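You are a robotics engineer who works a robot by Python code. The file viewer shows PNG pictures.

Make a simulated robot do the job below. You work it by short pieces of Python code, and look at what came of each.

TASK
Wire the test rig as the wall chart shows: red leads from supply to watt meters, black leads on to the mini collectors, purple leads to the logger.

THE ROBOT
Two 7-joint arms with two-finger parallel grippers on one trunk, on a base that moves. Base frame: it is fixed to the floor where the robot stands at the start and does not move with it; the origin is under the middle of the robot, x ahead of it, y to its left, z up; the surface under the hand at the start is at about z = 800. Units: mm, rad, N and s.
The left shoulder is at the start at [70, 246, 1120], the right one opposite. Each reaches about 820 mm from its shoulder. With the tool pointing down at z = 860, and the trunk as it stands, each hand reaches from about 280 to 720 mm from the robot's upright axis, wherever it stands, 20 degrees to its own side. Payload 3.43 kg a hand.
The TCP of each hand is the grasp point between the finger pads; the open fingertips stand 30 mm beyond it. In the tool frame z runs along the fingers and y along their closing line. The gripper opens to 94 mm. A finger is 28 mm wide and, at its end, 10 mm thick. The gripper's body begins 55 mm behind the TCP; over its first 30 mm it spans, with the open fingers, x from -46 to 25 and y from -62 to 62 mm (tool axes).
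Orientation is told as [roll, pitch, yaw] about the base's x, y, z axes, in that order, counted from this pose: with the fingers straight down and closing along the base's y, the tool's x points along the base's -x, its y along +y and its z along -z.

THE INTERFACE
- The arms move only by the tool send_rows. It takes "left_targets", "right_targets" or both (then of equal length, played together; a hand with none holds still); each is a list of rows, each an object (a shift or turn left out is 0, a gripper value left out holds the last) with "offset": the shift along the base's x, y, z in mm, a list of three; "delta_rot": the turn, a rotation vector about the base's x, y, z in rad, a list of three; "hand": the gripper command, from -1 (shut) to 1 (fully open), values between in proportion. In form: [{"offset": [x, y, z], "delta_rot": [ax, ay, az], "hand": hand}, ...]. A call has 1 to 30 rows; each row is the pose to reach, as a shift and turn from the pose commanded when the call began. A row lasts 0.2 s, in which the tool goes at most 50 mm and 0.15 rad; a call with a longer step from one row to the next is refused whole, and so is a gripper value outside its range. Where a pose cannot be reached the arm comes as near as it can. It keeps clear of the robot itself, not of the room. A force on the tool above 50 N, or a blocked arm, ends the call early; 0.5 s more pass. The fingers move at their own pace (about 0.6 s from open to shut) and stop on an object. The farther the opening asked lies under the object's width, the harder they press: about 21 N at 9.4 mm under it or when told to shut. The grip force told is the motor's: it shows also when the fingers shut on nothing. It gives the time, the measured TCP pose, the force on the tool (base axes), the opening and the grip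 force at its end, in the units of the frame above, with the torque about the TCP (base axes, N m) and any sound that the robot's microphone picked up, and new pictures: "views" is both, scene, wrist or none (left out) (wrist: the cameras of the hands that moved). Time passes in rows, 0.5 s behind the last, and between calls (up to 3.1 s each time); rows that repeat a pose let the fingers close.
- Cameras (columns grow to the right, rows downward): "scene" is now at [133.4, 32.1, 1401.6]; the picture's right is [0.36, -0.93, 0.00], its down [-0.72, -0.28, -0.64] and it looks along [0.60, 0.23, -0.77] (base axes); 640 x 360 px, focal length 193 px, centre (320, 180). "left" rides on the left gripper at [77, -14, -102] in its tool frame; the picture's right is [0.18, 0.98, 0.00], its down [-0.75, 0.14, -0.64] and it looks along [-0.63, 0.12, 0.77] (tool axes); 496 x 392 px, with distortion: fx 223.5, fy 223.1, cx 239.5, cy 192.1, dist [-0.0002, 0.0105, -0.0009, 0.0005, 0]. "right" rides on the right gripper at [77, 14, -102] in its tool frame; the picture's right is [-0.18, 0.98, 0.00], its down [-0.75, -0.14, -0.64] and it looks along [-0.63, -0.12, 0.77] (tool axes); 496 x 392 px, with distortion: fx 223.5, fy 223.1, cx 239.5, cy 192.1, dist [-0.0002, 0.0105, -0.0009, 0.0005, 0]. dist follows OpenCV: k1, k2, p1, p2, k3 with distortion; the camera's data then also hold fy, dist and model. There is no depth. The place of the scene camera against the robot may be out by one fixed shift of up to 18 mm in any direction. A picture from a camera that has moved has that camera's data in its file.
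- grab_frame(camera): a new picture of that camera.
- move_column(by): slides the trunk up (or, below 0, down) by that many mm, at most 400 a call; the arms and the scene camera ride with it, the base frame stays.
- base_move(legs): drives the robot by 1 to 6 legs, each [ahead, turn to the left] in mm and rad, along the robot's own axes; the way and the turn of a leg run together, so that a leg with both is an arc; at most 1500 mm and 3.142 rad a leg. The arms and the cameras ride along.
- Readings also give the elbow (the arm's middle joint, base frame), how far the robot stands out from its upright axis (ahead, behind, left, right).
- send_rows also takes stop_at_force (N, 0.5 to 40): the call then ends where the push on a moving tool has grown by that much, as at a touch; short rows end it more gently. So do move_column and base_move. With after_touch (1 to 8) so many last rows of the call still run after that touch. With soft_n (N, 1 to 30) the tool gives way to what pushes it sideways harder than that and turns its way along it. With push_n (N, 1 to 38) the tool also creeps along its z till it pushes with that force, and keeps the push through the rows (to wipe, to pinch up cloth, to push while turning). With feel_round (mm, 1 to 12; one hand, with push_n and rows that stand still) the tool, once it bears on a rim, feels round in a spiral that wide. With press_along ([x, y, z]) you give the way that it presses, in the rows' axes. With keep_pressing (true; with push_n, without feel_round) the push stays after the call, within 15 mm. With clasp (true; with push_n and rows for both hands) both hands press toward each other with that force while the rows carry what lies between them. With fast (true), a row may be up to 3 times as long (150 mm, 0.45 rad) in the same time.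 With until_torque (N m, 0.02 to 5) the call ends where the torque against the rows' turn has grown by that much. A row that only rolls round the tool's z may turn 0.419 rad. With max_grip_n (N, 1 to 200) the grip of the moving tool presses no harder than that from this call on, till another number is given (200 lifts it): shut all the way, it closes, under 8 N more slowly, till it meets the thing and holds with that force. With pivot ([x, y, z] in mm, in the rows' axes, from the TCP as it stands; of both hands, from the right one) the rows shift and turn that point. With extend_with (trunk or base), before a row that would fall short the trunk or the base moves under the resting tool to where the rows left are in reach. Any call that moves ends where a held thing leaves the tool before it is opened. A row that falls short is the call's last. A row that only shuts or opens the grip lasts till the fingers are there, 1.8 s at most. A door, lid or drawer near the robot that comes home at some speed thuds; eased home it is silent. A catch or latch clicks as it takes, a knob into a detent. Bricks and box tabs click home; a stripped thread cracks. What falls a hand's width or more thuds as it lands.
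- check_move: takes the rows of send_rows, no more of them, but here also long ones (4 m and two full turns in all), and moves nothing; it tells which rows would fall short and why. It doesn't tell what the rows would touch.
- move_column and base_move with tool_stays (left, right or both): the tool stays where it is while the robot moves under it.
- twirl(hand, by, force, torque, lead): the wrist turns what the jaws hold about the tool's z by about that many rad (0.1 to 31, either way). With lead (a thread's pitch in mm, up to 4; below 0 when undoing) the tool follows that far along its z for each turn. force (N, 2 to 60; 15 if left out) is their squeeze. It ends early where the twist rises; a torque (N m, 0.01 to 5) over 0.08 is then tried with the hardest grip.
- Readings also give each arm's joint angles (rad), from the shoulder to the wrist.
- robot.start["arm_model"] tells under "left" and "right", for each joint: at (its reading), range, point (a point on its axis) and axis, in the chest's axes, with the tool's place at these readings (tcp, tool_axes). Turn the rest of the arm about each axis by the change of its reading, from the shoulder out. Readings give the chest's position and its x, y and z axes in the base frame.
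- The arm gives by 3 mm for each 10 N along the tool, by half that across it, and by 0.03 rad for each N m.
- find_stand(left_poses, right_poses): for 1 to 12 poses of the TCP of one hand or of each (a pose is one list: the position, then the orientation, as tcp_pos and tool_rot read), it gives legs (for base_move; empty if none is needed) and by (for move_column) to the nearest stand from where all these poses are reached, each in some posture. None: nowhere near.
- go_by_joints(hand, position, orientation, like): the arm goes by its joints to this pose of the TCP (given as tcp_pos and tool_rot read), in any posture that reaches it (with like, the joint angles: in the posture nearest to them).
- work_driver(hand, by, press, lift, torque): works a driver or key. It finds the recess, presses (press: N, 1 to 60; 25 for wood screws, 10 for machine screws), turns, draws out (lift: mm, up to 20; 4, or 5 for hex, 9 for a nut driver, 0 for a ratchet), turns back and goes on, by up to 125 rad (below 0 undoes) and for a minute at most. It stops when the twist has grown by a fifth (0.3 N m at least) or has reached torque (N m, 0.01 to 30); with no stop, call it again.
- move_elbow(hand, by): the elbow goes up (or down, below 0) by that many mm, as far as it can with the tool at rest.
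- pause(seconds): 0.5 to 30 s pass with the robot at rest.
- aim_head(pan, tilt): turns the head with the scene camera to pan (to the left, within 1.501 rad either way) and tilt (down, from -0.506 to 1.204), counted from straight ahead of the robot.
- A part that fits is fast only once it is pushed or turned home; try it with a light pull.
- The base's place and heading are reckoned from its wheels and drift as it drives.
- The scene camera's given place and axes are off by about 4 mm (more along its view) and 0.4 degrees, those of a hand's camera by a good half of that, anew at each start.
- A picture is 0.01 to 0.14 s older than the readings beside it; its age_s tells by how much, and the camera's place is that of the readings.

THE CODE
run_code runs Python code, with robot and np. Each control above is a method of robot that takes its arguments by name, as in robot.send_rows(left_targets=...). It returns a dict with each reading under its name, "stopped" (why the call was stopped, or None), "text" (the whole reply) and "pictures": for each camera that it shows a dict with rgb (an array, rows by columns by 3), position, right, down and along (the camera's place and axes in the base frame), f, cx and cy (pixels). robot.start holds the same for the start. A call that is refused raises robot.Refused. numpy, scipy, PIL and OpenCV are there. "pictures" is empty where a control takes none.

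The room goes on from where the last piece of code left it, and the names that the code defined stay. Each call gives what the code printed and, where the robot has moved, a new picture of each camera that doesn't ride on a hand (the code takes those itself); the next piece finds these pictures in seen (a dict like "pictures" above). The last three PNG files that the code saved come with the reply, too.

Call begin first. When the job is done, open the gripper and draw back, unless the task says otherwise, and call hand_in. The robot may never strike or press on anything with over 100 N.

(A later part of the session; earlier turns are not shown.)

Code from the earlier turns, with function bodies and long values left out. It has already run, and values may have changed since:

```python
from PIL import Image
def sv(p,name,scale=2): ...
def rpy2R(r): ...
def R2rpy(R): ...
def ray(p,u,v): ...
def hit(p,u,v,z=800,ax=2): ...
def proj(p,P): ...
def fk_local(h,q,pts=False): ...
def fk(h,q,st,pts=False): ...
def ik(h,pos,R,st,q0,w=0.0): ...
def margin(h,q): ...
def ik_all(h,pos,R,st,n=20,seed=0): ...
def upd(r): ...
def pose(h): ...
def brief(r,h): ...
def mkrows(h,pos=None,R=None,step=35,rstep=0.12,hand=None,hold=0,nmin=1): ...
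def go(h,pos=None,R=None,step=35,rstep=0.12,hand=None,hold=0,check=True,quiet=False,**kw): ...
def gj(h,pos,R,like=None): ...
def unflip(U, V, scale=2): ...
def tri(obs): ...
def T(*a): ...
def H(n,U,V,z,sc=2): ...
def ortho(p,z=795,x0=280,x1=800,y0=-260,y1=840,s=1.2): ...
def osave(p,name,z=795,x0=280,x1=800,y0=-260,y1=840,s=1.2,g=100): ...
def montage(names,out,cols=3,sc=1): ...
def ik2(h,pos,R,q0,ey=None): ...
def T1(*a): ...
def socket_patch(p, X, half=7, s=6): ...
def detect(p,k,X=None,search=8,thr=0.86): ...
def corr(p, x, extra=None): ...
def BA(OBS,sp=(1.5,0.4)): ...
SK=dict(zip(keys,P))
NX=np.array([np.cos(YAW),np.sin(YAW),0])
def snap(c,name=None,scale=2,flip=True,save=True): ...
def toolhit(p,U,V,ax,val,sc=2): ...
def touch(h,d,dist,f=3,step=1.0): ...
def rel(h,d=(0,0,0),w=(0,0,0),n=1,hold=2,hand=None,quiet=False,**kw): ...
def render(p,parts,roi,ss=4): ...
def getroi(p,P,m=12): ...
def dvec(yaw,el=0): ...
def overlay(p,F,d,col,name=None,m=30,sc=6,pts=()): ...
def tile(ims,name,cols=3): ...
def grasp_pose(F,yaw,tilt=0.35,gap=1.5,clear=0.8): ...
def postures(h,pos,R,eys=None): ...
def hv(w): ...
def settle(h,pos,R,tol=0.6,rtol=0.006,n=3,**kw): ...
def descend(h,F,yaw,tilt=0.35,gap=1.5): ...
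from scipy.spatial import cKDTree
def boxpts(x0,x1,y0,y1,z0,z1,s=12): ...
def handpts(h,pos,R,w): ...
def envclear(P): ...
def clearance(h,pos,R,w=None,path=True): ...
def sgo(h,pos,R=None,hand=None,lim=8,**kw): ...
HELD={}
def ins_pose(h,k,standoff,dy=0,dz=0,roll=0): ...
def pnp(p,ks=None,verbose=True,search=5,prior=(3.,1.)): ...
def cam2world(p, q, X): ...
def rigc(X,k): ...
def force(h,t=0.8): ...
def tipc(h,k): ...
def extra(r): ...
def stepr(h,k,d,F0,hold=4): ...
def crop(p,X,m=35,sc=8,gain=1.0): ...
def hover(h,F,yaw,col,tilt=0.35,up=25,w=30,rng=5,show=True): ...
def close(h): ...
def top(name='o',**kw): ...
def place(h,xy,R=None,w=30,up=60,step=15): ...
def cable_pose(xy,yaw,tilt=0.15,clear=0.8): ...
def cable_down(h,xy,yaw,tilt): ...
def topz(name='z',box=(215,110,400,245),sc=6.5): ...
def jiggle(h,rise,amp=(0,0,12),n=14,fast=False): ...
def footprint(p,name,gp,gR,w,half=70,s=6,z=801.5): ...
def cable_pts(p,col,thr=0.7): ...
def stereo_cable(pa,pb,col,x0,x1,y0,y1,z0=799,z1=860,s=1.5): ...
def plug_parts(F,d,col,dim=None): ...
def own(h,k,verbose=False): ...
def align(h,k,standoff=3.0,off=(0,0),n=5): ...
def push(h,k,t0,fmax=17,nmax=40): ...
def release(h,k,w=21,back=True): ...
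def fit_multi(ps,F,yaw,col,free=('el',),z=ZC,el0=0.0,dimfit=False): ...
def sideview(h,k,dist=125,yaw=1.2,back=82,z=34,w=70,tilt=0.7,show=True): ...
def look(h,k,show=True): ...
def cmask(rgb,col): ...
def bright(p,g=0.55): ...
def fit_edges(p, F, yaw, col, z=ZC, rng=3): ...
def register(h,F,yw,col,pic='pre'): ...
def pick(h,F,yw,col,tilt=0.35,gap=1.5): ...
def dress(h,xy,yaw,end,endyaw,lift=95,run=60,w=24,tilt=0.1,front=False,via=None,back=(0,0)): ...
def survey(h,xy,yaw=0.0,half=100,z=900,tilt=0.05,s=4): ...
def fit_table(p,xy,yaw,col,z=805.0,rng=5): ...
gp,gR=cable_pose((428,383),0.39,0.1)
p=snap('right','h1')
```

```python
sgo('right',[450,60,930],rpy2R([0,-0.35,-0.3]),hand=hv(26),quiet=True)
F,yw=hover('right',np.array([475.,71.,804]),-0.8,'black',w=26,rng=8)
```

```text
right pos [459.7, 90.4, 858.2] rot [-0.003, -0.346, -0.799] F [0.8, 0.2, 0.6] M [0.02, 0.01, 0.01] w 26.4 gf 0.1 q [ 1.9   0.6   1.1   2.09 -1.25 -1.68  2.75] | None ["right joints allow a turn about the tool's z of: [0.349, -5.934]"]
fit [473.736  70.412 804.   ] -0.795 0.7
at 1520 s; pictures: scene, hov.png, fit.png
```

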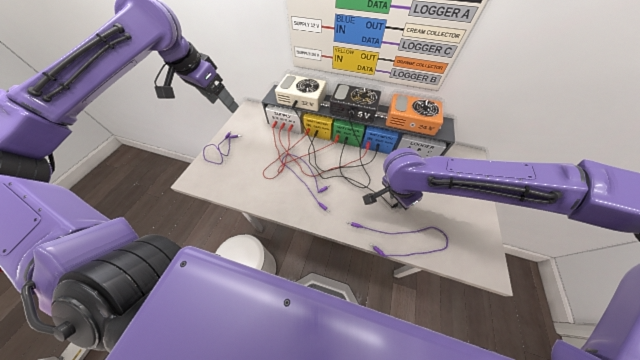

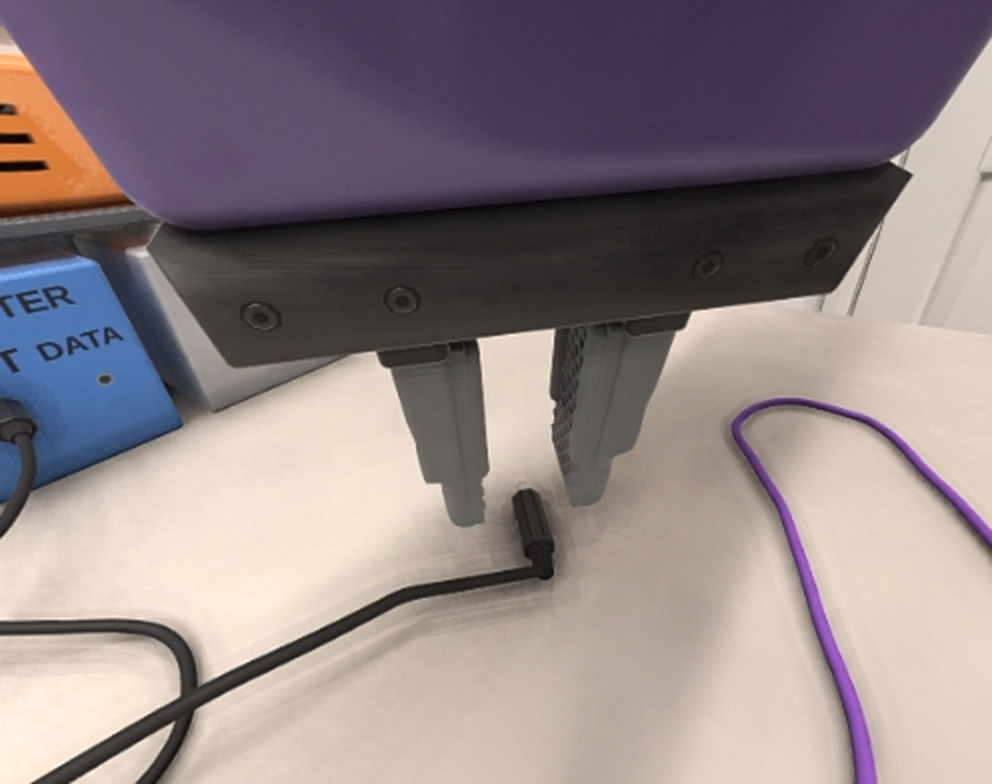

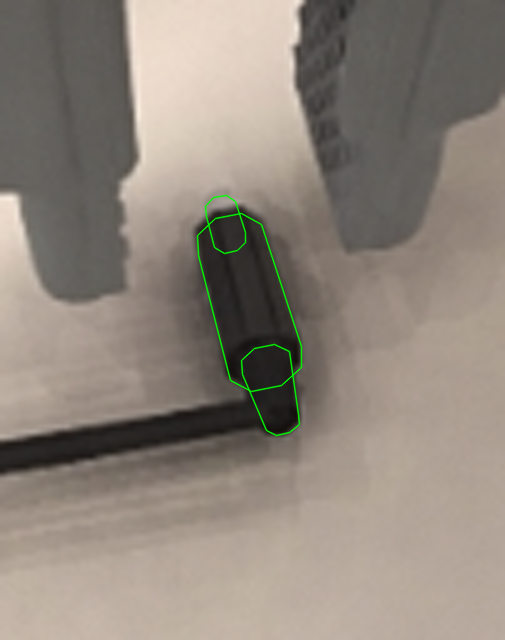

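```python
h='right';k='orange'
pick(h,F,yw,'black',gap=2.0)
rel(h,[0,0,110],n=8,quiet=True,hold=0)
ip,iR=ins_pose(h,k,50); sgo(h,ip+[0,0,10],iR,step=20,quiet=True,stop_at_force=3)
ip,iR=ins_pose(h,k,12); r=sgo(h,ip,iR,step=12,hold=2,stop_at_force=3)
print(own(h,k,verbose=True),tipc(h,k))
p=snap(h,'h1'); top()
```

```text
err [-3.127 -1.376 -2.282]
right pos [454.6, 89.0, 833.5] rot [-0.003, -0.352, -0.791] F [0.4, -0.2, -0.6] M [-0.02, -0.02, 0.0] w 26.1 gf 0.0 q [ 1.85  0.59  1.06  2.1  -1.33 -1.65  2.77] | stopped in row 8 (right hand): the force on the tool changed by as much as was asked; the commanded pose now lies on the row's line, as far along as the tool got ["right joints allow a turn about the tool's z of: [0.175, -5.934]", "stopped in row 8 (right hand): the force on the tool changed by as much as was asked; the commanded pose now lies on the row's line, as far along as the tool got"]
corner z 800.5127134323736 xy err [-1.327  0.424]
grip 10.4 21.5 [-0.5, 0.9, 0.3]
plug in tool [-14.994   1.289  36.384] [-0.939  0.008  0.345] 0.7 gap 3.1
right pos [639.0, 83.8, 966.7] rot [0.001, -0.355, -0.058] F [-0.2, -1.1, -0.1] M [0.0, 0.01, 0.03] w 10.4 gf 21.2 q [ 1.76  0.56  1.46  1.49 -1.21 -1.63  1.45] | None ["right joints allow a turn about the tool's z of: [1.571, -4.538]"]
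pnp right ['gD', 'bD', 'A', 'B', 'C'] [ 0.38 -0.93 -0.87  0.43 -0.99  0.9 ] max px 0.08
[-10.454  -2.149   0.219] [-10.758  -2.452   1.564]
at 1538 s; pictures: scene, grip.png, h1.png, o.png
```

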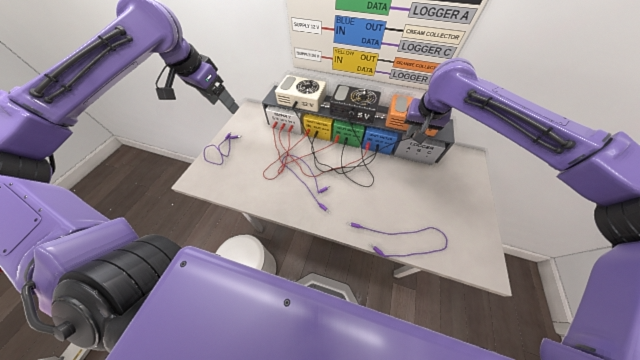

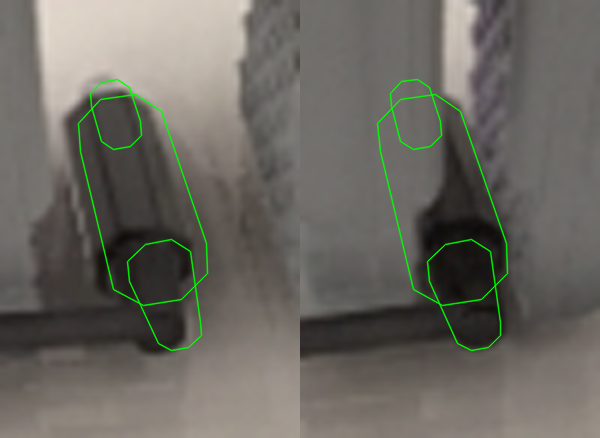

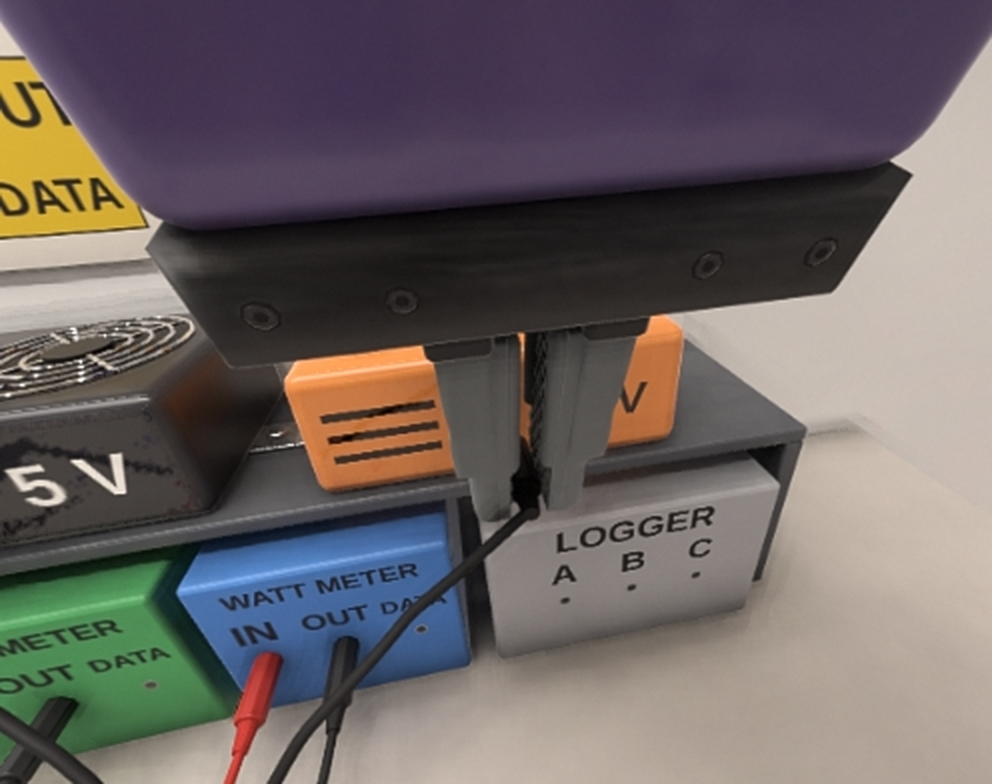

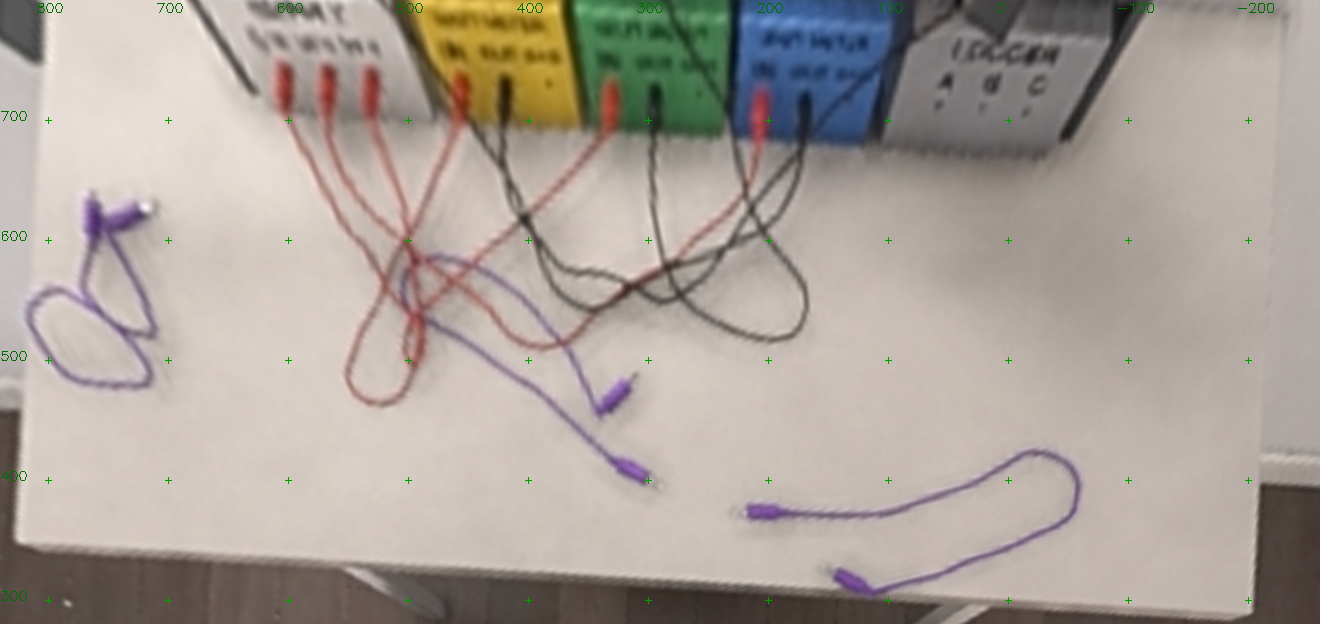

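```python
sgo('left',[550,400,1050],rpy2R([0,-0.6,-1.1]),hand=hv(70),quiet=True)
sideview(h,k,dist=135,z=45)
```

```text
pnp right ['gD', 'bD', 'A', 'B', 'C'] [ 0.31 -1.2  -0.78  0.51 -0.96  0.89] max px 0.11
pnp left ['orange'] [-0.3  -2.94 -0.14 -1.32  0.11  0.02] max px 0.01
own [-10.526  -2.318   0.478] arm [-10.847  -2.657   1.764]
at 1543 s; pictures: scene, side.png, m.png
```

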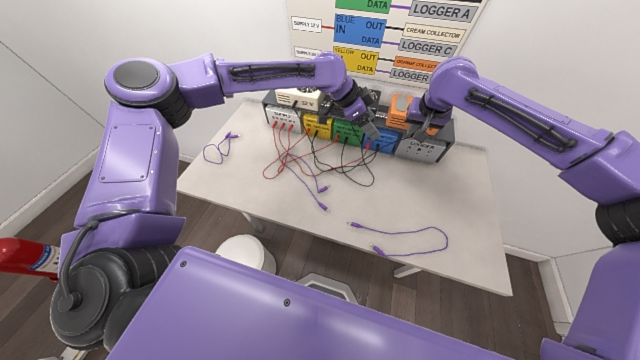

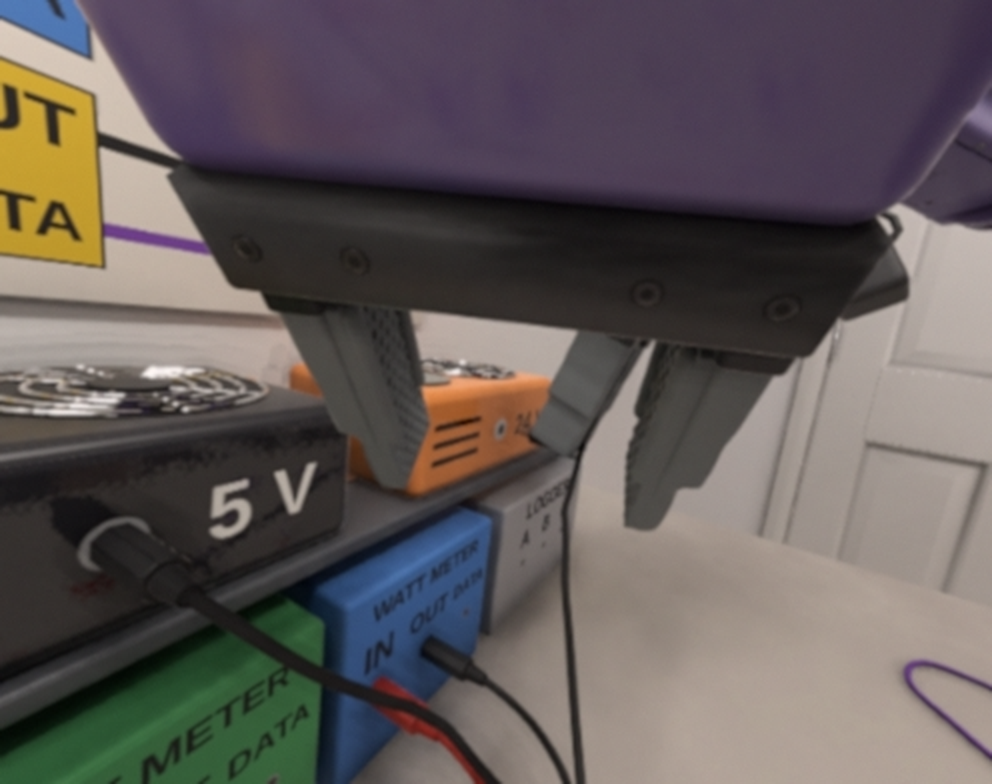

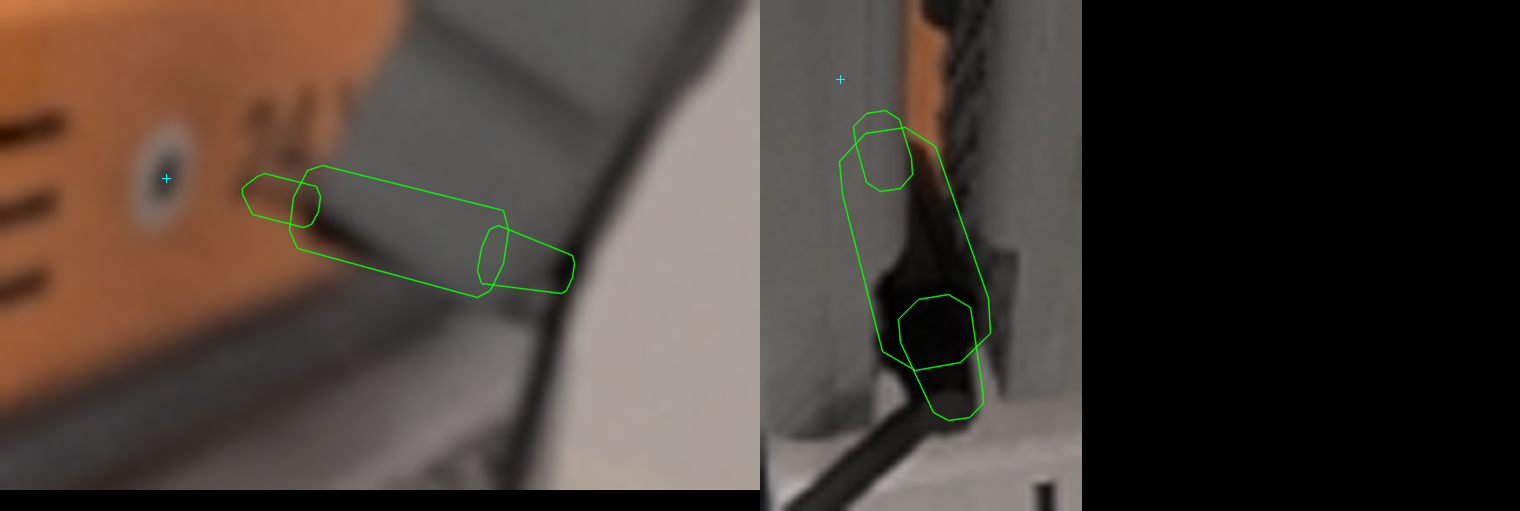

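```python
t=align(h,k,off=(0,-0.2),n=3); look(h,k,show=False); ok=push(h,k,own(h,k))
if ok: release(h,k,w=20)
p=snap('left','h1')
```

```text
pnp right ['gD', 'bD', 'A', 'B', 'C'] [ 0.31 -1.18 -0.81  0.51 -0.96  0.88] max px 0.11
own [-10.53  -2.32   0.47] arm [-10.85  -2.66   1.76]
own [-4.2  -1.55  0.12] arm [-3.64 -0.74  1.06]
own [-3.37  0.37 -0.68] arm [-2.69  0.01 -0.14]
pnp right ['bD', 'A', 'B', 'C'] [-0.   -0.62 -0.73 -0.81 -0.06  0.2 ] max px 0.06
pnp left ['orange'] [ 0.38 -2.51 -0.14 -1.07 -0.15  0.  ] max px 0.01
own [-2.392 -2.796 -2.446] arm [-2.378 -1.874 -2.236]
-0.3,-2.8,-2.4:f-0.3,0.3,0.1 | 1.1,-2.8,-3.1:f0.1,0.2,-0.1 | 1.1,-2.8,-3.0:f-0.0,0.2,0.4 | 2.7,-2.5,-1.4:f-1.2,0.6,0.9 | 3.7,-1.8,-1.7:f-1.9,2.3,1.4 | 4.3,-3.0,-1.5:f-2.9,1.6,-0.0 | 4.4,-2.8,-1.5:f-3.2,0.2,-0.1 | 4.8,-2.3,-1.2:f-5.3,0.5,-0.3 | 4.8,-2.3,-1.2:f-5.8,0.4,0.1 | 5.7,-2.1,-0.6:f-7.2,0.4,-1.6 | 6.6,-2.1,-0.1:f-9.1,-0.3,-0.6 | 7.2,-2.1,0.0:f-10.2,-0.4,0.6 | 10.7,-2.1,-2.0:f-7.9,0.1,-0.2 | 10.9,-1.4,-0.5:f-8.3,0.1,0.9['heard: snap'] | 12.2,-1.7,-2.0:f-9.3,-0.9,-0.1 | 12.2,-1.7,-2.1:f-10.4,-1.3,-0.6 | 12.3,-1.7,-1.9:f-13.2,-0.2,-0.7 | 12.3,-1.6,-2.0:f-16.1,0.5,-0.8
own now [12.03 -0.16 -3.4 ] snap True w 10.4
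pull test 12.3:f-7.1,0.5,1.0 | 12.3:f1.1,1.3,0.7 | 12.2:f4.6,1.6,1.4 | 12.2:f-2.3
at 1576 s; pictures: scene, m.png, h1.png
```

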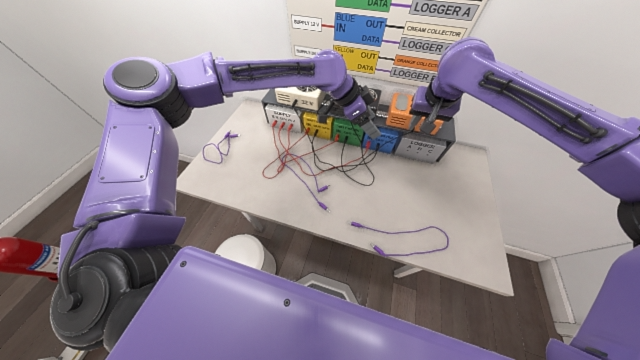

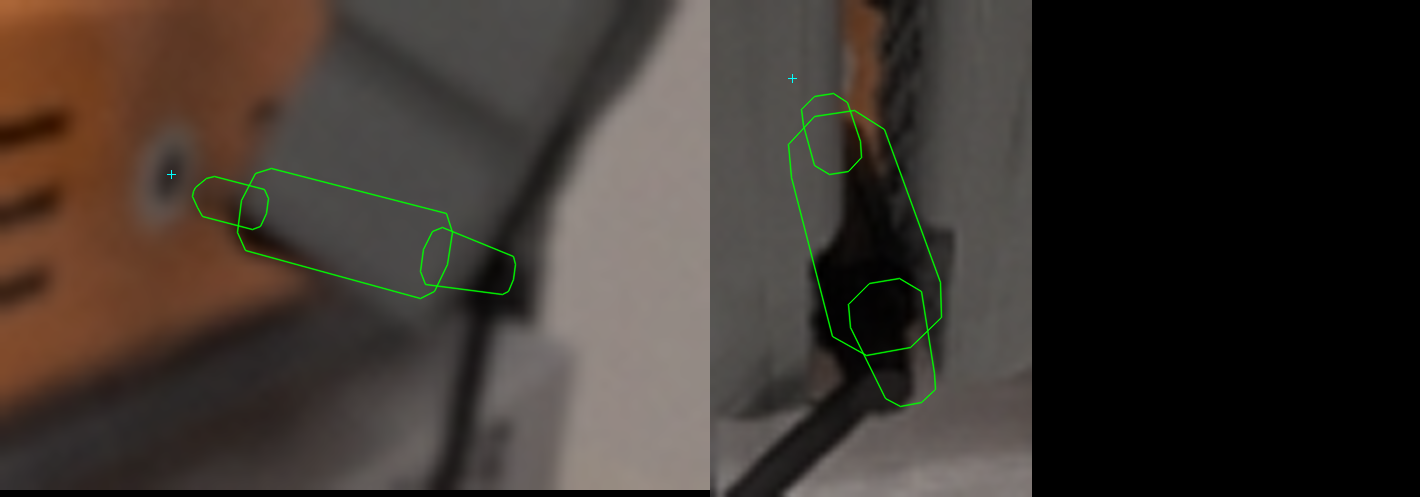

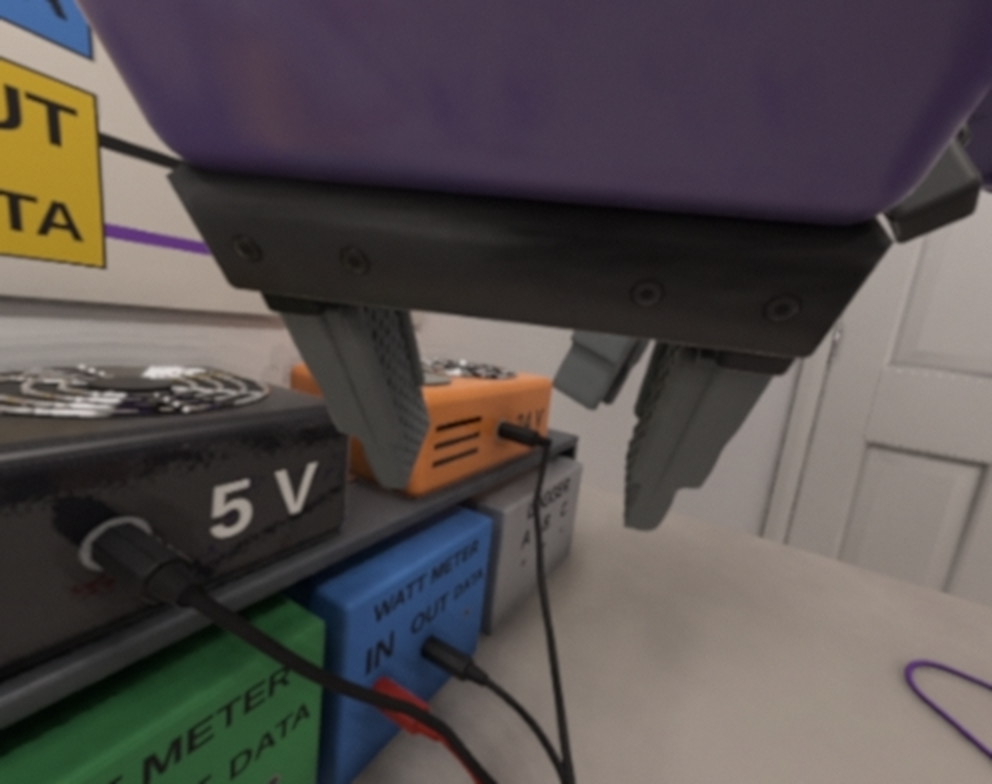

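```python
sgo('left',[520,400,1030],rpy2R([0,-0.5,-0.8]),hand=hv(70),quiet=True,stop_at_force=4)
sgo('left',[520,640,1040],rpy2R([0,-0.3,-0.3]),hand=hv(70),quiet=True)
sgo('right',[520,60,960],rpy2R([0,-0.6,0.3]),hand=1,quiet=True)
sgo('right',[500,200,920],rpy2R([0,-0.6,0.0]),hand=1,hold=2,quiet=True)
pa=snap('right','h1')
sgo('right',[540,10,910],rpy2R([0,-0.7,1.1]),hand=1,hold=2,quiet=True)
pb=snap('right','h2')
top()
```

```text
at 1593 s; pictures: scene, h1.png, h2.png, o.png
```

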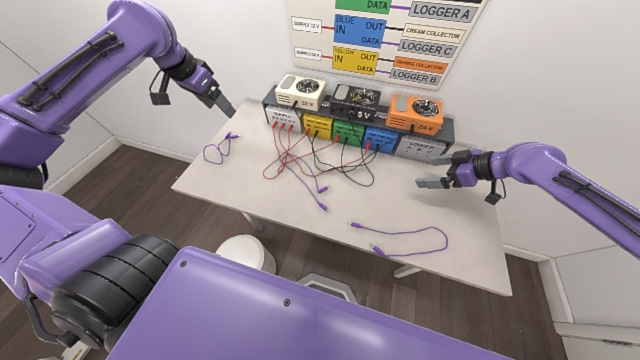

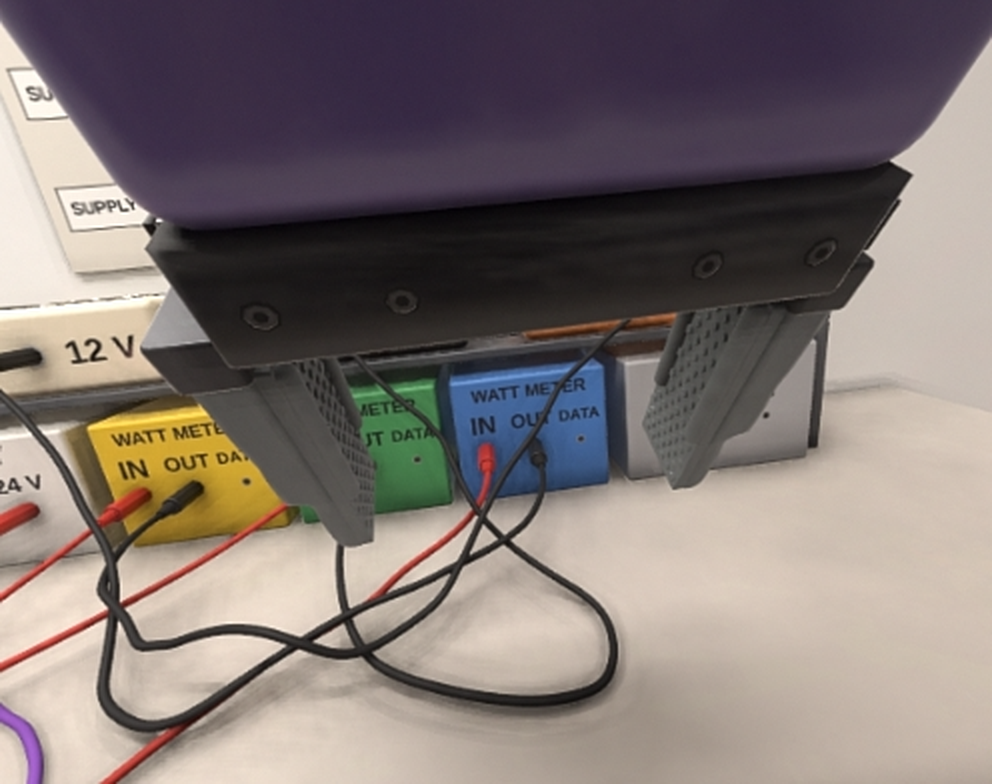

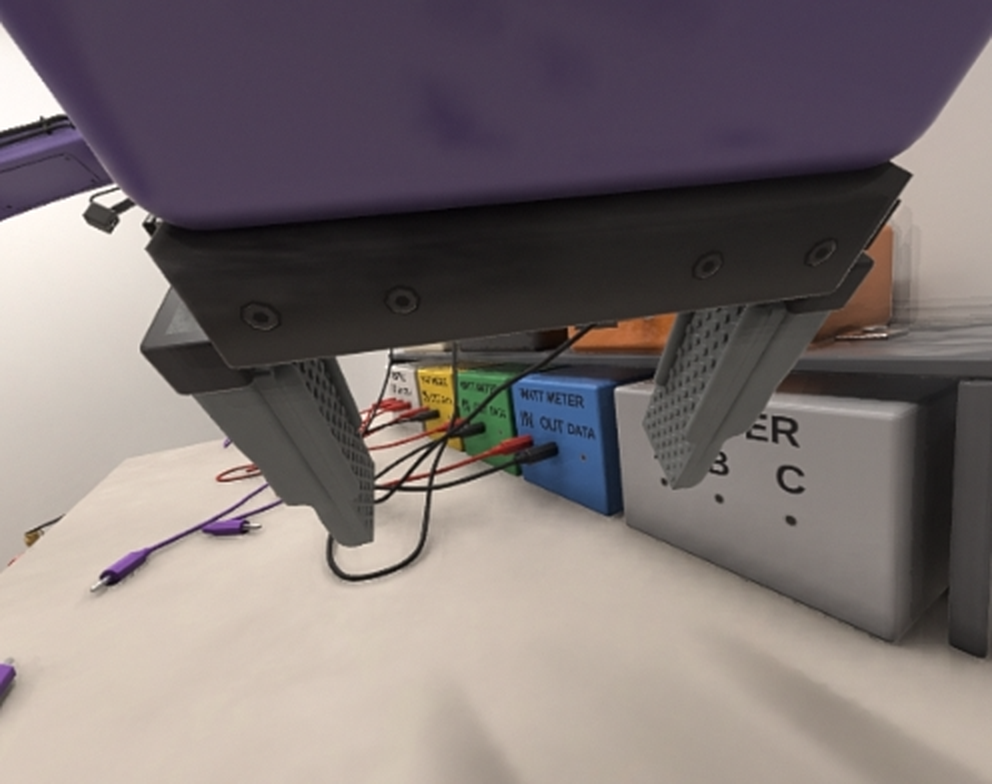

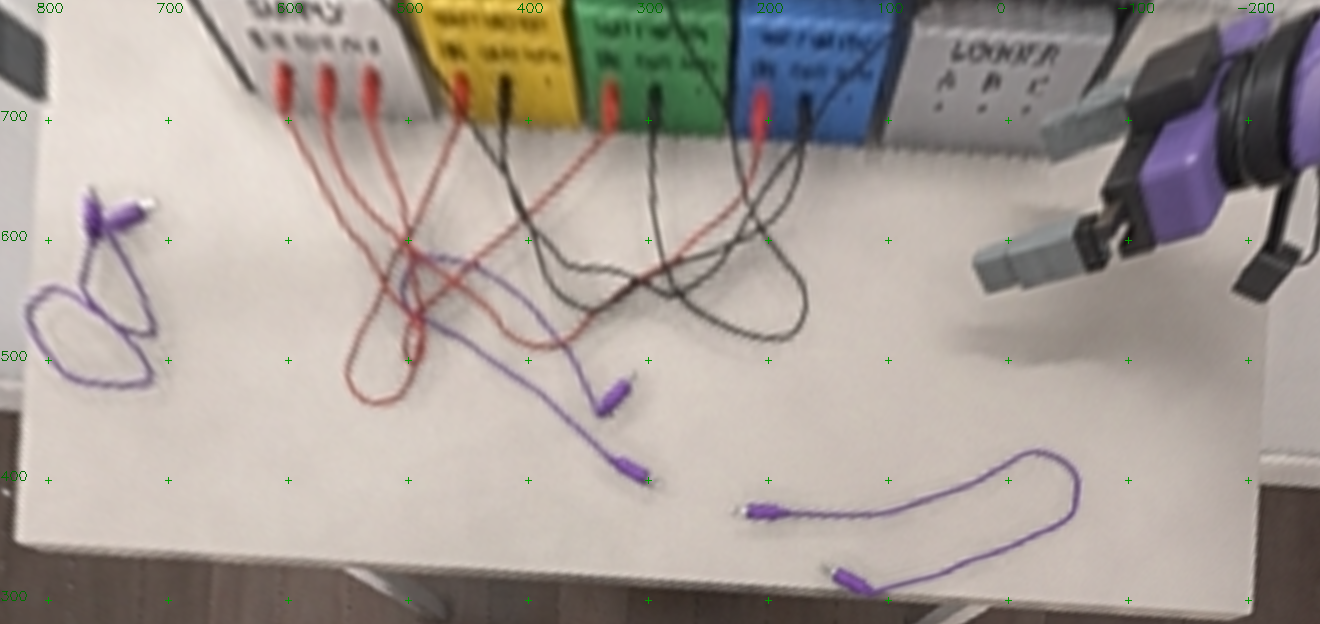

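```python
def dens(pl,n=30):
    pl=np.array(pl,float); return np.concatenate([np.linspace(a,b,n,endpoint=False) for a,b in zip(pl[:-1],pl[1:])]+[pl[-1:]])
def strand(pa,A,pb,B,sa=2,sb=2):
    out=[]; RBs=[ray(pb,*(u/sb)) for u in dens(B)]
    for u in np.array(A,float):
        da=ray(pa,*(u/sa)); best=None
        for db in RBs:
            t=np.linalg.lstsq(np.stack([da,-db],1),pb['position']-pa['position'],rcond=None)[0]
            Pa=pa['position']+t[0]*da; e=np.linalg.norm(Pa-pb['position']-t[1]*db)
            if best is None or e<best[0]: best=(e,Pa)
        out.append([*best[1],best[0]])
    return np.array(out)
try:
    s3=strand(pa,[(358,358),(400,395),(440,435),(465,490),(490,525),(530,560),(590,600)],pb,[(455,320),(455,342),(457,380),(455,420),(440,455),(428,490),(426,530),(415,560),(350,578)])
    s1=strand(pa,[(628,320),(580,370),(540,420),(500,480),(478,525),(455,575),(420,620)],pb,[(620,305),(590,325),(540,360),(490,395),(455,428),(410,465),(375,500)])
    print(s3.round(0)); print(s1.round(0))
except Exception as e: print(e)
```

```text
bad operand type for unary -: 'tuple'
at 1593 s; pictures: none, as the robot has not moved
```

```python
def strand(pa,A,pb,B,sa=2,sb=2):
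    out=[]; RBs=[ray(pb,*(u/sb))[1] for u in dens(B)]
    for u in np.array(A,float):
        da=ray(pa,*(u/sa))[1]; best=None
        for db in RBs:
            t=np.linalg.lstsq(np.stack([da,-db],1),pb['position']-pa['position'],rcond=None)[0]
            Pa=pa['position']+t[0]*da; e=np.linalg.norm(Pa-pb['position']-t[1]*db)
            if best is None or e<best[0]: best=(e,Pa)
        out.append([*best[1],best[0]])
    return np.array(out)
s3=strand(pa,[(358,358),(400,395),(440,435),(465,490),(490,525),(530,560),(590,600)],pb,[(455,320),(455,342),(457,380),(455,420),(440,455),(428,490),(426,530),(415,560),(350,578)])
s1=strand(pa,[(628,320),(580,370),(540,420),(500,480),(478,525),(455,575),(420,620)],pb,[(620,305),(590,325),(540,360),(490,395),(455,428),(410,465),(375,500)])
print(s3.round(0)); print(s1.round(0))
print([ (rigc(x[:3],'gD')).round(0).tolist() for x in s3]); print([ (rigc(x[:3],'bD')).round(0).tolist() for x in s1])
# clearance of the hand at full insertion vs plugs
def plugpts():
    L={}
    for k in SK:
        L[k]=np.array([SK[k]-NX*s for s in np.arange(0,37,3.)])
    return L
PP=plugpts(); used=['s5','s12','s24','yI','yO','gI','gO','bI','bO','cream','black','orange']
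def fake(h,tilt,gap=2):
    gp,gR=grasp_pose(np.array([0,0,804.]),0,tilt,gap,clear=0); HELD[h]=dict(F=gR.T@(np.array([0,0,804.])-gp),d=gR.T@np.array([1.,0,0]),col='purple')
for tilt in (0.35,0.5,0.6,0.7,0.8):
    fake('right',tilt); row=[]
    for k in ('yD','gD','bD','A','B','C'):
        ip,iR=ins_pose('right',k,-14); P=handpts('right',ip,iR,10); tr=cKDTree(P)
        d={u:tr.query(PP[u])[0].min()-5 for u in used}; u=min(d,key=d.get); d2=min(d[c] for c in('cream','black','orange'))
        row.append('%s:%s %.0f top %.0f'%(k,u,d[u],d2))
    print(tilt,HELD['right']['F'].round(1),envclear(P),row)
```

```text
[[ 619.  115.  863.    0.]
 [ 636.  134.  885.    0.]
 [ 657.  153.  909.    0.]
 [ 687.  160.  943.    0.]
 [ 707.  172.  968.    0.]
 [ 737.  196.  997.    0.]
 [ 894.  245. 1057.   12.]]
[[ 651.  280.  852.    0.]
 [ 673.  248.  874.    0.]
 [ 696.  217.  900.    0.]
 [ 734.  181.  936.    0.]
 [ 748.  158.  968.   11.]
 [ 722.  141. 1000.   45.]
 [ 689.  123. 1021.   69.]]
[[-50.0, -139.0, 25.0], [-34.0, -118.0, 46.0], [-14.0, -99.0, 70.0], [15.0, -89.0, 105.0], [34.0, -76.0, 130.0], [63.0, -51.0, 158.0], [217.0, 7.0, 218.0]]
[[-28.0, 145.0, 14.0], [-3.0, 115.0, 35.0], [21.0, 85.0, 62.0], [61.0, 51.0, 98.0], [77.0, 29.0, 130.0], [52.0, 11.0, 162.0], [20.0, -10.0, 183.0]]
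0.35 [-14.    0.   35.9] {'table': np.float64(34.2), 'rig': np.float64(2.0), 'coll': np.float64(18.1), 'wall': 151} ['yD:yO 14 top 26', 'gD:black 0 top 0', 'bD:orange -2 top -2', 'A:orange -1 top -1', 'B:orange -2 top -2', 'C:orange 32 top 32']
0.5 [-11.2   0.   39.2] {'table': np.float64(34.2), 'rig': np.float64(2.0), 'coll': np.float64(19.0), 'wall': 152} ['yD:yO 14 top 26', 'gD:black 0 top 0', 'bD:orange -2 top -2', 'A:orange -1 top -1', 'B:orange -2 top -2', 'C:orange 32 top 32']
0.6 [-9.   0.  40.9] {'table': np.float64(34.2), 'rig': np.float64(2.0), 'coll': np.float64(19.0), 'wall': 152} ['yD:yO 13 top 27', 'gD:black 3 top 3', 'bD:orange 2 top 2', 'A:orange 3 top 3', 'B:orange 2 top 2', 'C:orange 32 top 32']
0.7 [-6.5  0.  42. ] {'table': np.float64(34.2), 'rig': np.float64(2.0), 'coll': np.float64(19.0), 'wall': 152} ['yD:yO 12 top 29', 'gD:black 11 top 11', 'bD:orange 10 top 10', 'A:orange 11 top 11', 'B:orange 10 top 10', 'C:orange 35 top 35']
0.8 [-3.9  0.  42.6] {'table': np.float64(34.2), 'rig': np.float64(2.0), 'coll': np.float64(19.0), 'wall': 152} ['yD:yO 11 top 34', 'gD:gO 11 top 19', 'bD:bO 11 top 19', 'A:orange 19 top 19', 'B:orange 19 top 19', 'C:orange 39 top 39']
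at 1593 s; pictures: none, as the robot has not moved
```

```python
def uf(L): return [(2*495-u,2*391-v) for u,v in L]
s3=strand(pa,uf([(358,358),(400,395),(440,435),(465,490),(490,525),(530,560),(590,600)]),pb,uf([(455,320),(455,342),(457,380),(455,420),(440,455),(428,490),(426,530),(415,560),(350,578)]))
s1=strand(pa,uf([(628,320),(580,370),(540,420),(500,480),(478,525),(455,575),(420,620)]),pb,uf([(620,305),(590,325),(540,360),(490,395),(455,428),(410,465),(375,500)]))
print(s3.round(0)); print(s1.round(0))
print([ (rigc(x[:3],'gD')).round(0).tolist() for x in s3]); print([ (rigc(x[:3],'bD')).round(0).tolist() for x in s1])
```

```text
[[657. 271. 917.   0.]
 [643. 249. 894.   0.]
 [627. 228. 871.   0.]
 [605. 218. 845.   0.]
 [589. 207. 830.   0.]
 [574. 189. 815.   0.]
 [555. 165. 801.   0.]]
[[644. 105. 922.   0.]
 [625. 143. 899.   0.]
 [608. 172. 878.   0.]
 [590. 199. 855.   0.]
 [574. 213. 841.   1.]
 [560. 227. 825.   0.]
 [553. 245. 810.   4.]]
[[-21.0, 20.0, 79.0], [-34.0, -4.0, 56.0], [-49.0, -25.0, 33.0], [-70.0, -36.0, 6.0], [-85.0, -48.0, -8.0], [-99.0, -67.0, -23.0], [-117.0, -92.0, -37.0]]
[[-24.0, -30.0, 83.0], [-46.0, 7.0, 61.0], [-64.0, 35.0, 39.0], [-84.0, 61.0, 17.0], [-100.0, 74.0, 2.0], [-116.0, 87.0, -13.0], [-123.0, 105.0, -28.0]]
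at 1593 s; pictures: none, as the robot has not moved
```

```python
sgo('right',[470,60,960],rpy2R([0,-0.35,1.57]),hand=hv(10),quiet=True)
sgo('left',[480,480,1050],rpy2R([0,-0.6,-1.0]),hand=1,quiet=True)
sgo('left',[470,230,1060],rpy2R([0,-1.15,-1.57]),hand=1,hold=2,quiet=True)
p=snap('left','h1')
def drawbox(p,h,boxes,name):
    pos,R=pose(h); im=Image.fromarray(p['rgb']).resize((496*3,392*3),Image.LANCZOS); from PIL import ImageDraw; d=ImageDraw.Draw(im)
    for (x0,x1,y0,y1,z0,z1),c in boxes:
        V=np.array([[x,y,z] for x in(x0,x1) for y in(y0,y1) for z in(z0,z1)],float); U=(proj(p,V@R.T+pos)+0.5)*3
        for i in range(8):
            for b in(1,2,4):
                if not i&b: d.line([tuple(U[i]),tuple(U[i|b])],fill=c)
    im.rotate(180).save(name+'.png')
drawbox(p,'right',[((-46,25,-52,52,-85,-55),(0,255,0))],'m')
```

```text
at 1598 s; pictures: scene, h1.png, m.png
```

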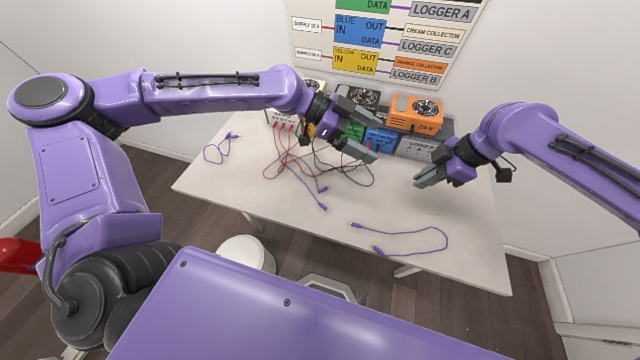

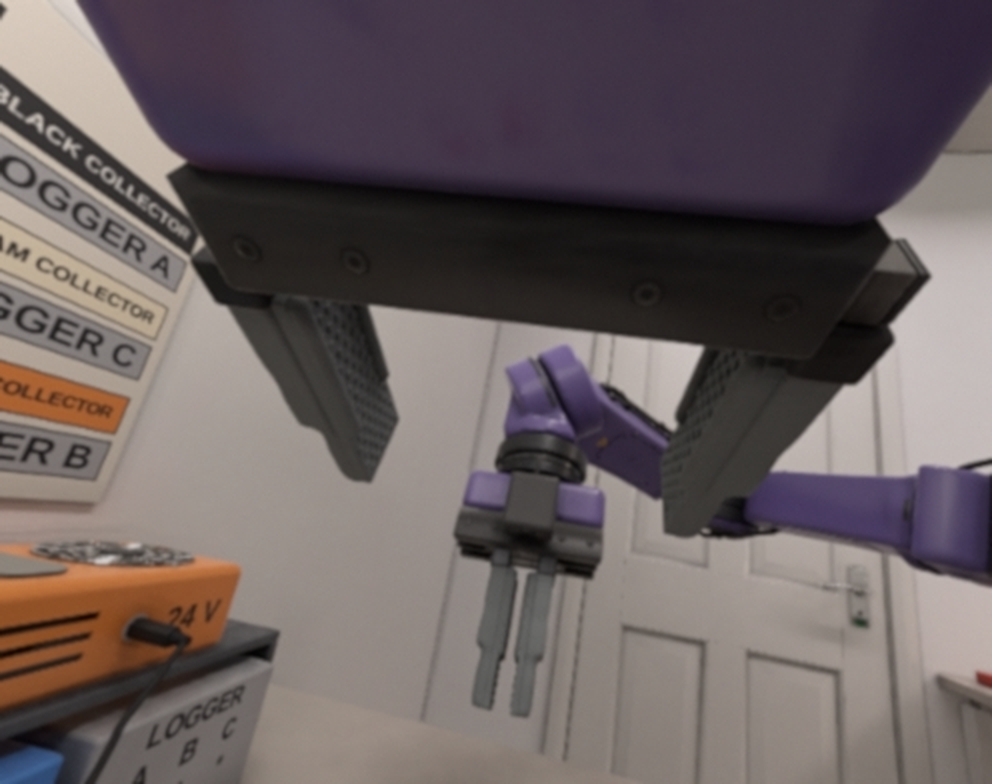

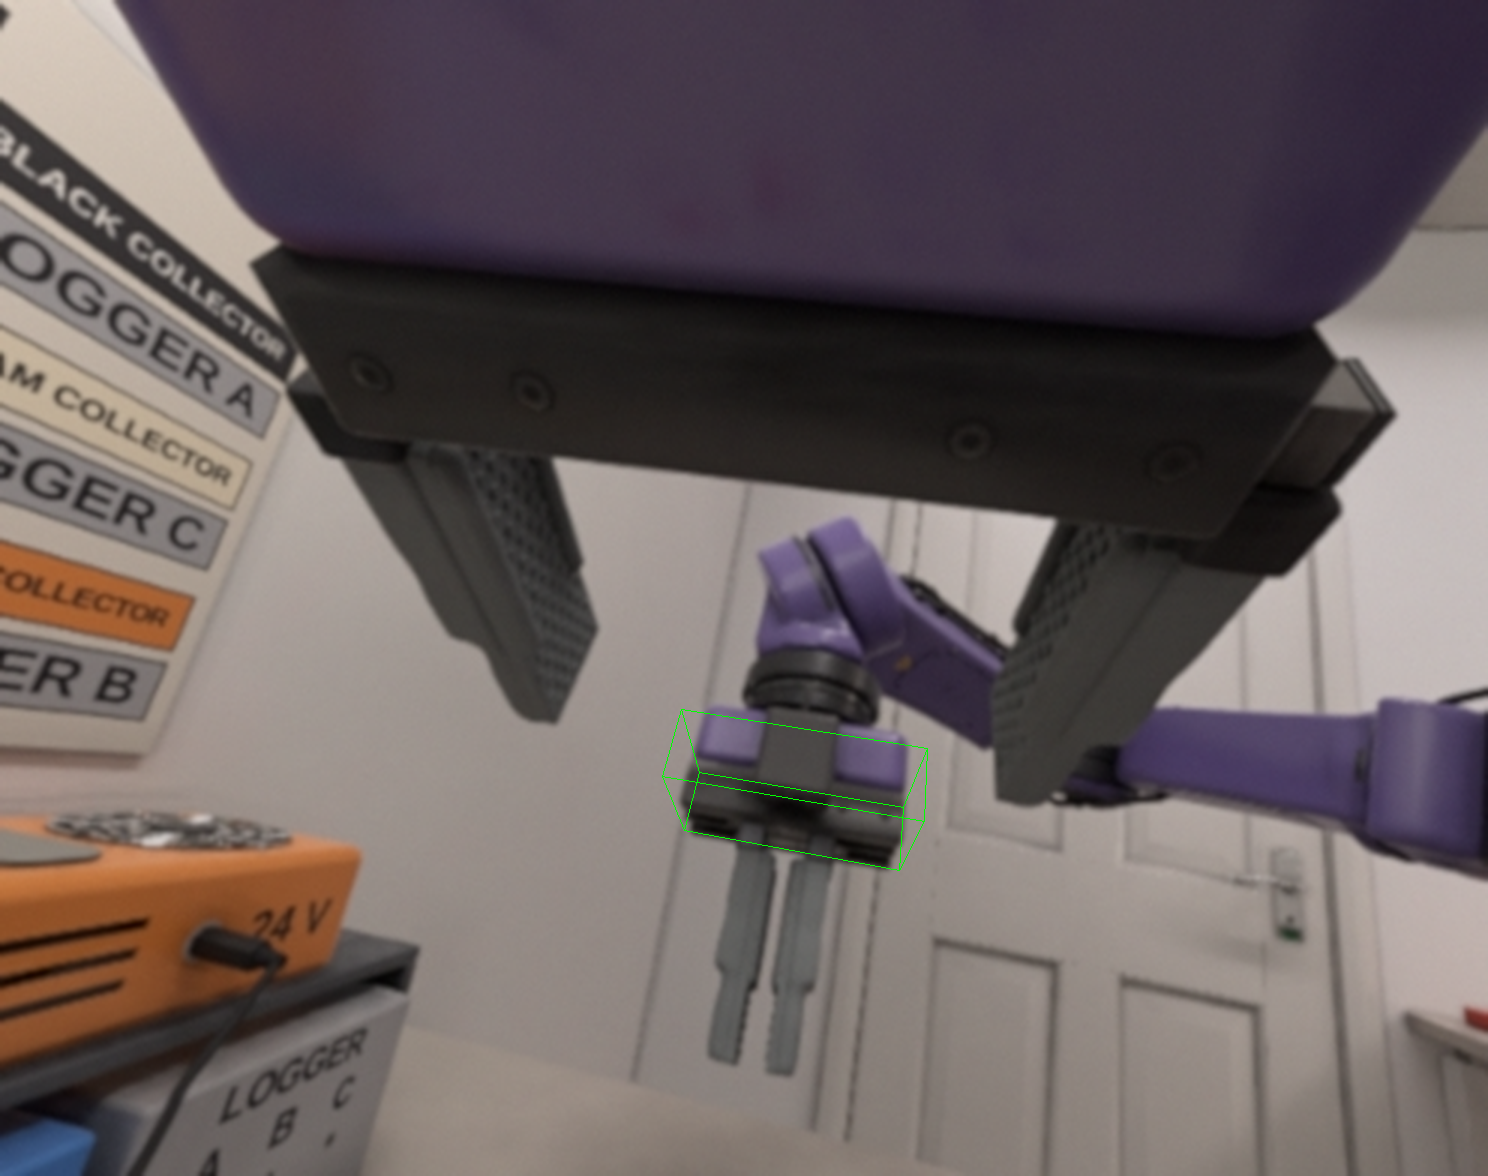

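```python
def handpts(h,pos,R,w):
    cy=-14 if h=='left' else 14; L=[]
    for sg in(1,-1):
        a=boxpts(-14,14,w/2,w/2+10,10,30); b=boxpts(-14,14,w/2,w/2+16,-55,10); a[:,1]*=sg; b[:,1]*=sg; L+=[a,b]
    hw=max(52,w/2+15)
    L+=[boxpts(-26,26,-hw,hw,-85,-55),boxpts(-26,35,-52,52,-135,-85),boxpts(-46,-25,-17,17,-110,-64),boxpts(-42,42,-42,42,-250,-135,20),boxpts(68,108,cy-22,cy+22,-135,-92)]
    return np.vstack(L)@R.T+pos
for tilt in (0.45,0.55,0.6):
    fake('right',tilt); row=[]
    for k in ('yD','gD','bD','A','B','C'):
        ip,iR=ins_pose('right',k,-14); P=handpts('right',ip,iR,10); tr=cKDTree(P)
        d={u:tr.query(PP[u])[0].min()-5 for u in used}; u=min(d,key=d.get); d2=min(d[c] for c in('cream','black','orange'))
        row.append('%s:%s %.0f top %.0f'%(k,u,d[u],d2))
    print(tilt,row)
sgo('left',[480,480,1050],rpy2R([0,-0.6,-1.0]),hand=hv(70),quiet=True)
sgo('left',[500,640,1040],rpy2R([0,-0.3,-0.3]),quiet=True)
for F_,y_,tl in (((322,142,804),1.05,0.6),((322,142,804),1.05,0.35),((366,215,804),1.57,0.6)):
    gp,gR=grasp_pose(np.array(F_),y_,tl)
    print(F_,tl,robot.check_move(right_targets=mkrows('right',gp,gR,50,0.15,None,0))['text'][:400])
p=survey('right',(360,160),yaw=1.4,half=90,z=890,s=5)
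```

```text
0.45 ['yD:yO 14 top 29', 'gD:black 10 top 10', 'bD:orange 9 top 9', 'A:orange 4 top 4', 'B:orange 9 top 9', 'C:orange 34 top 34']
0.55 ['yD:yO 13 top 32', 'gD:gO 13 top 16', 'bD:bO 13 top 16', 'A:orange 7 top 7', 'B:orange 16 top 16', 'C:orange 37 top 37']
0.6 ['yD:yO 13 top 35', 'gD:gO 13 top 18', 'bD:bO 13 top 20', 'A:orange 10 top 10', 'B:orange 20 top 20', 'C:orange 39 top 39']
(322, 142, 804) 0.6 right hand would fall short: row 4, 5 (row 4: joint 4 at its end (1 is at the shoulder); short by 33.0 mm and 0.087 rad; the last pose is in reach with the trunk moved by 100.0 mm; with extend_with the robot looks for a place from which the rows are in reach)
(322, 142, 804) 0.35 right hand would fall short: row 4, 5 (row 4: joint 4 at its end (1 is at the shoulder); short by 12.0 mm and 0.035 rad; the last pose is in reach with the trunk moved by 100.0 mm; with extend_with the robot looks for a place from which the rows are in reach)
(366, 215, 804) 0.6 every row is in reach
at 1604 s; pictures: scene, o.png
```

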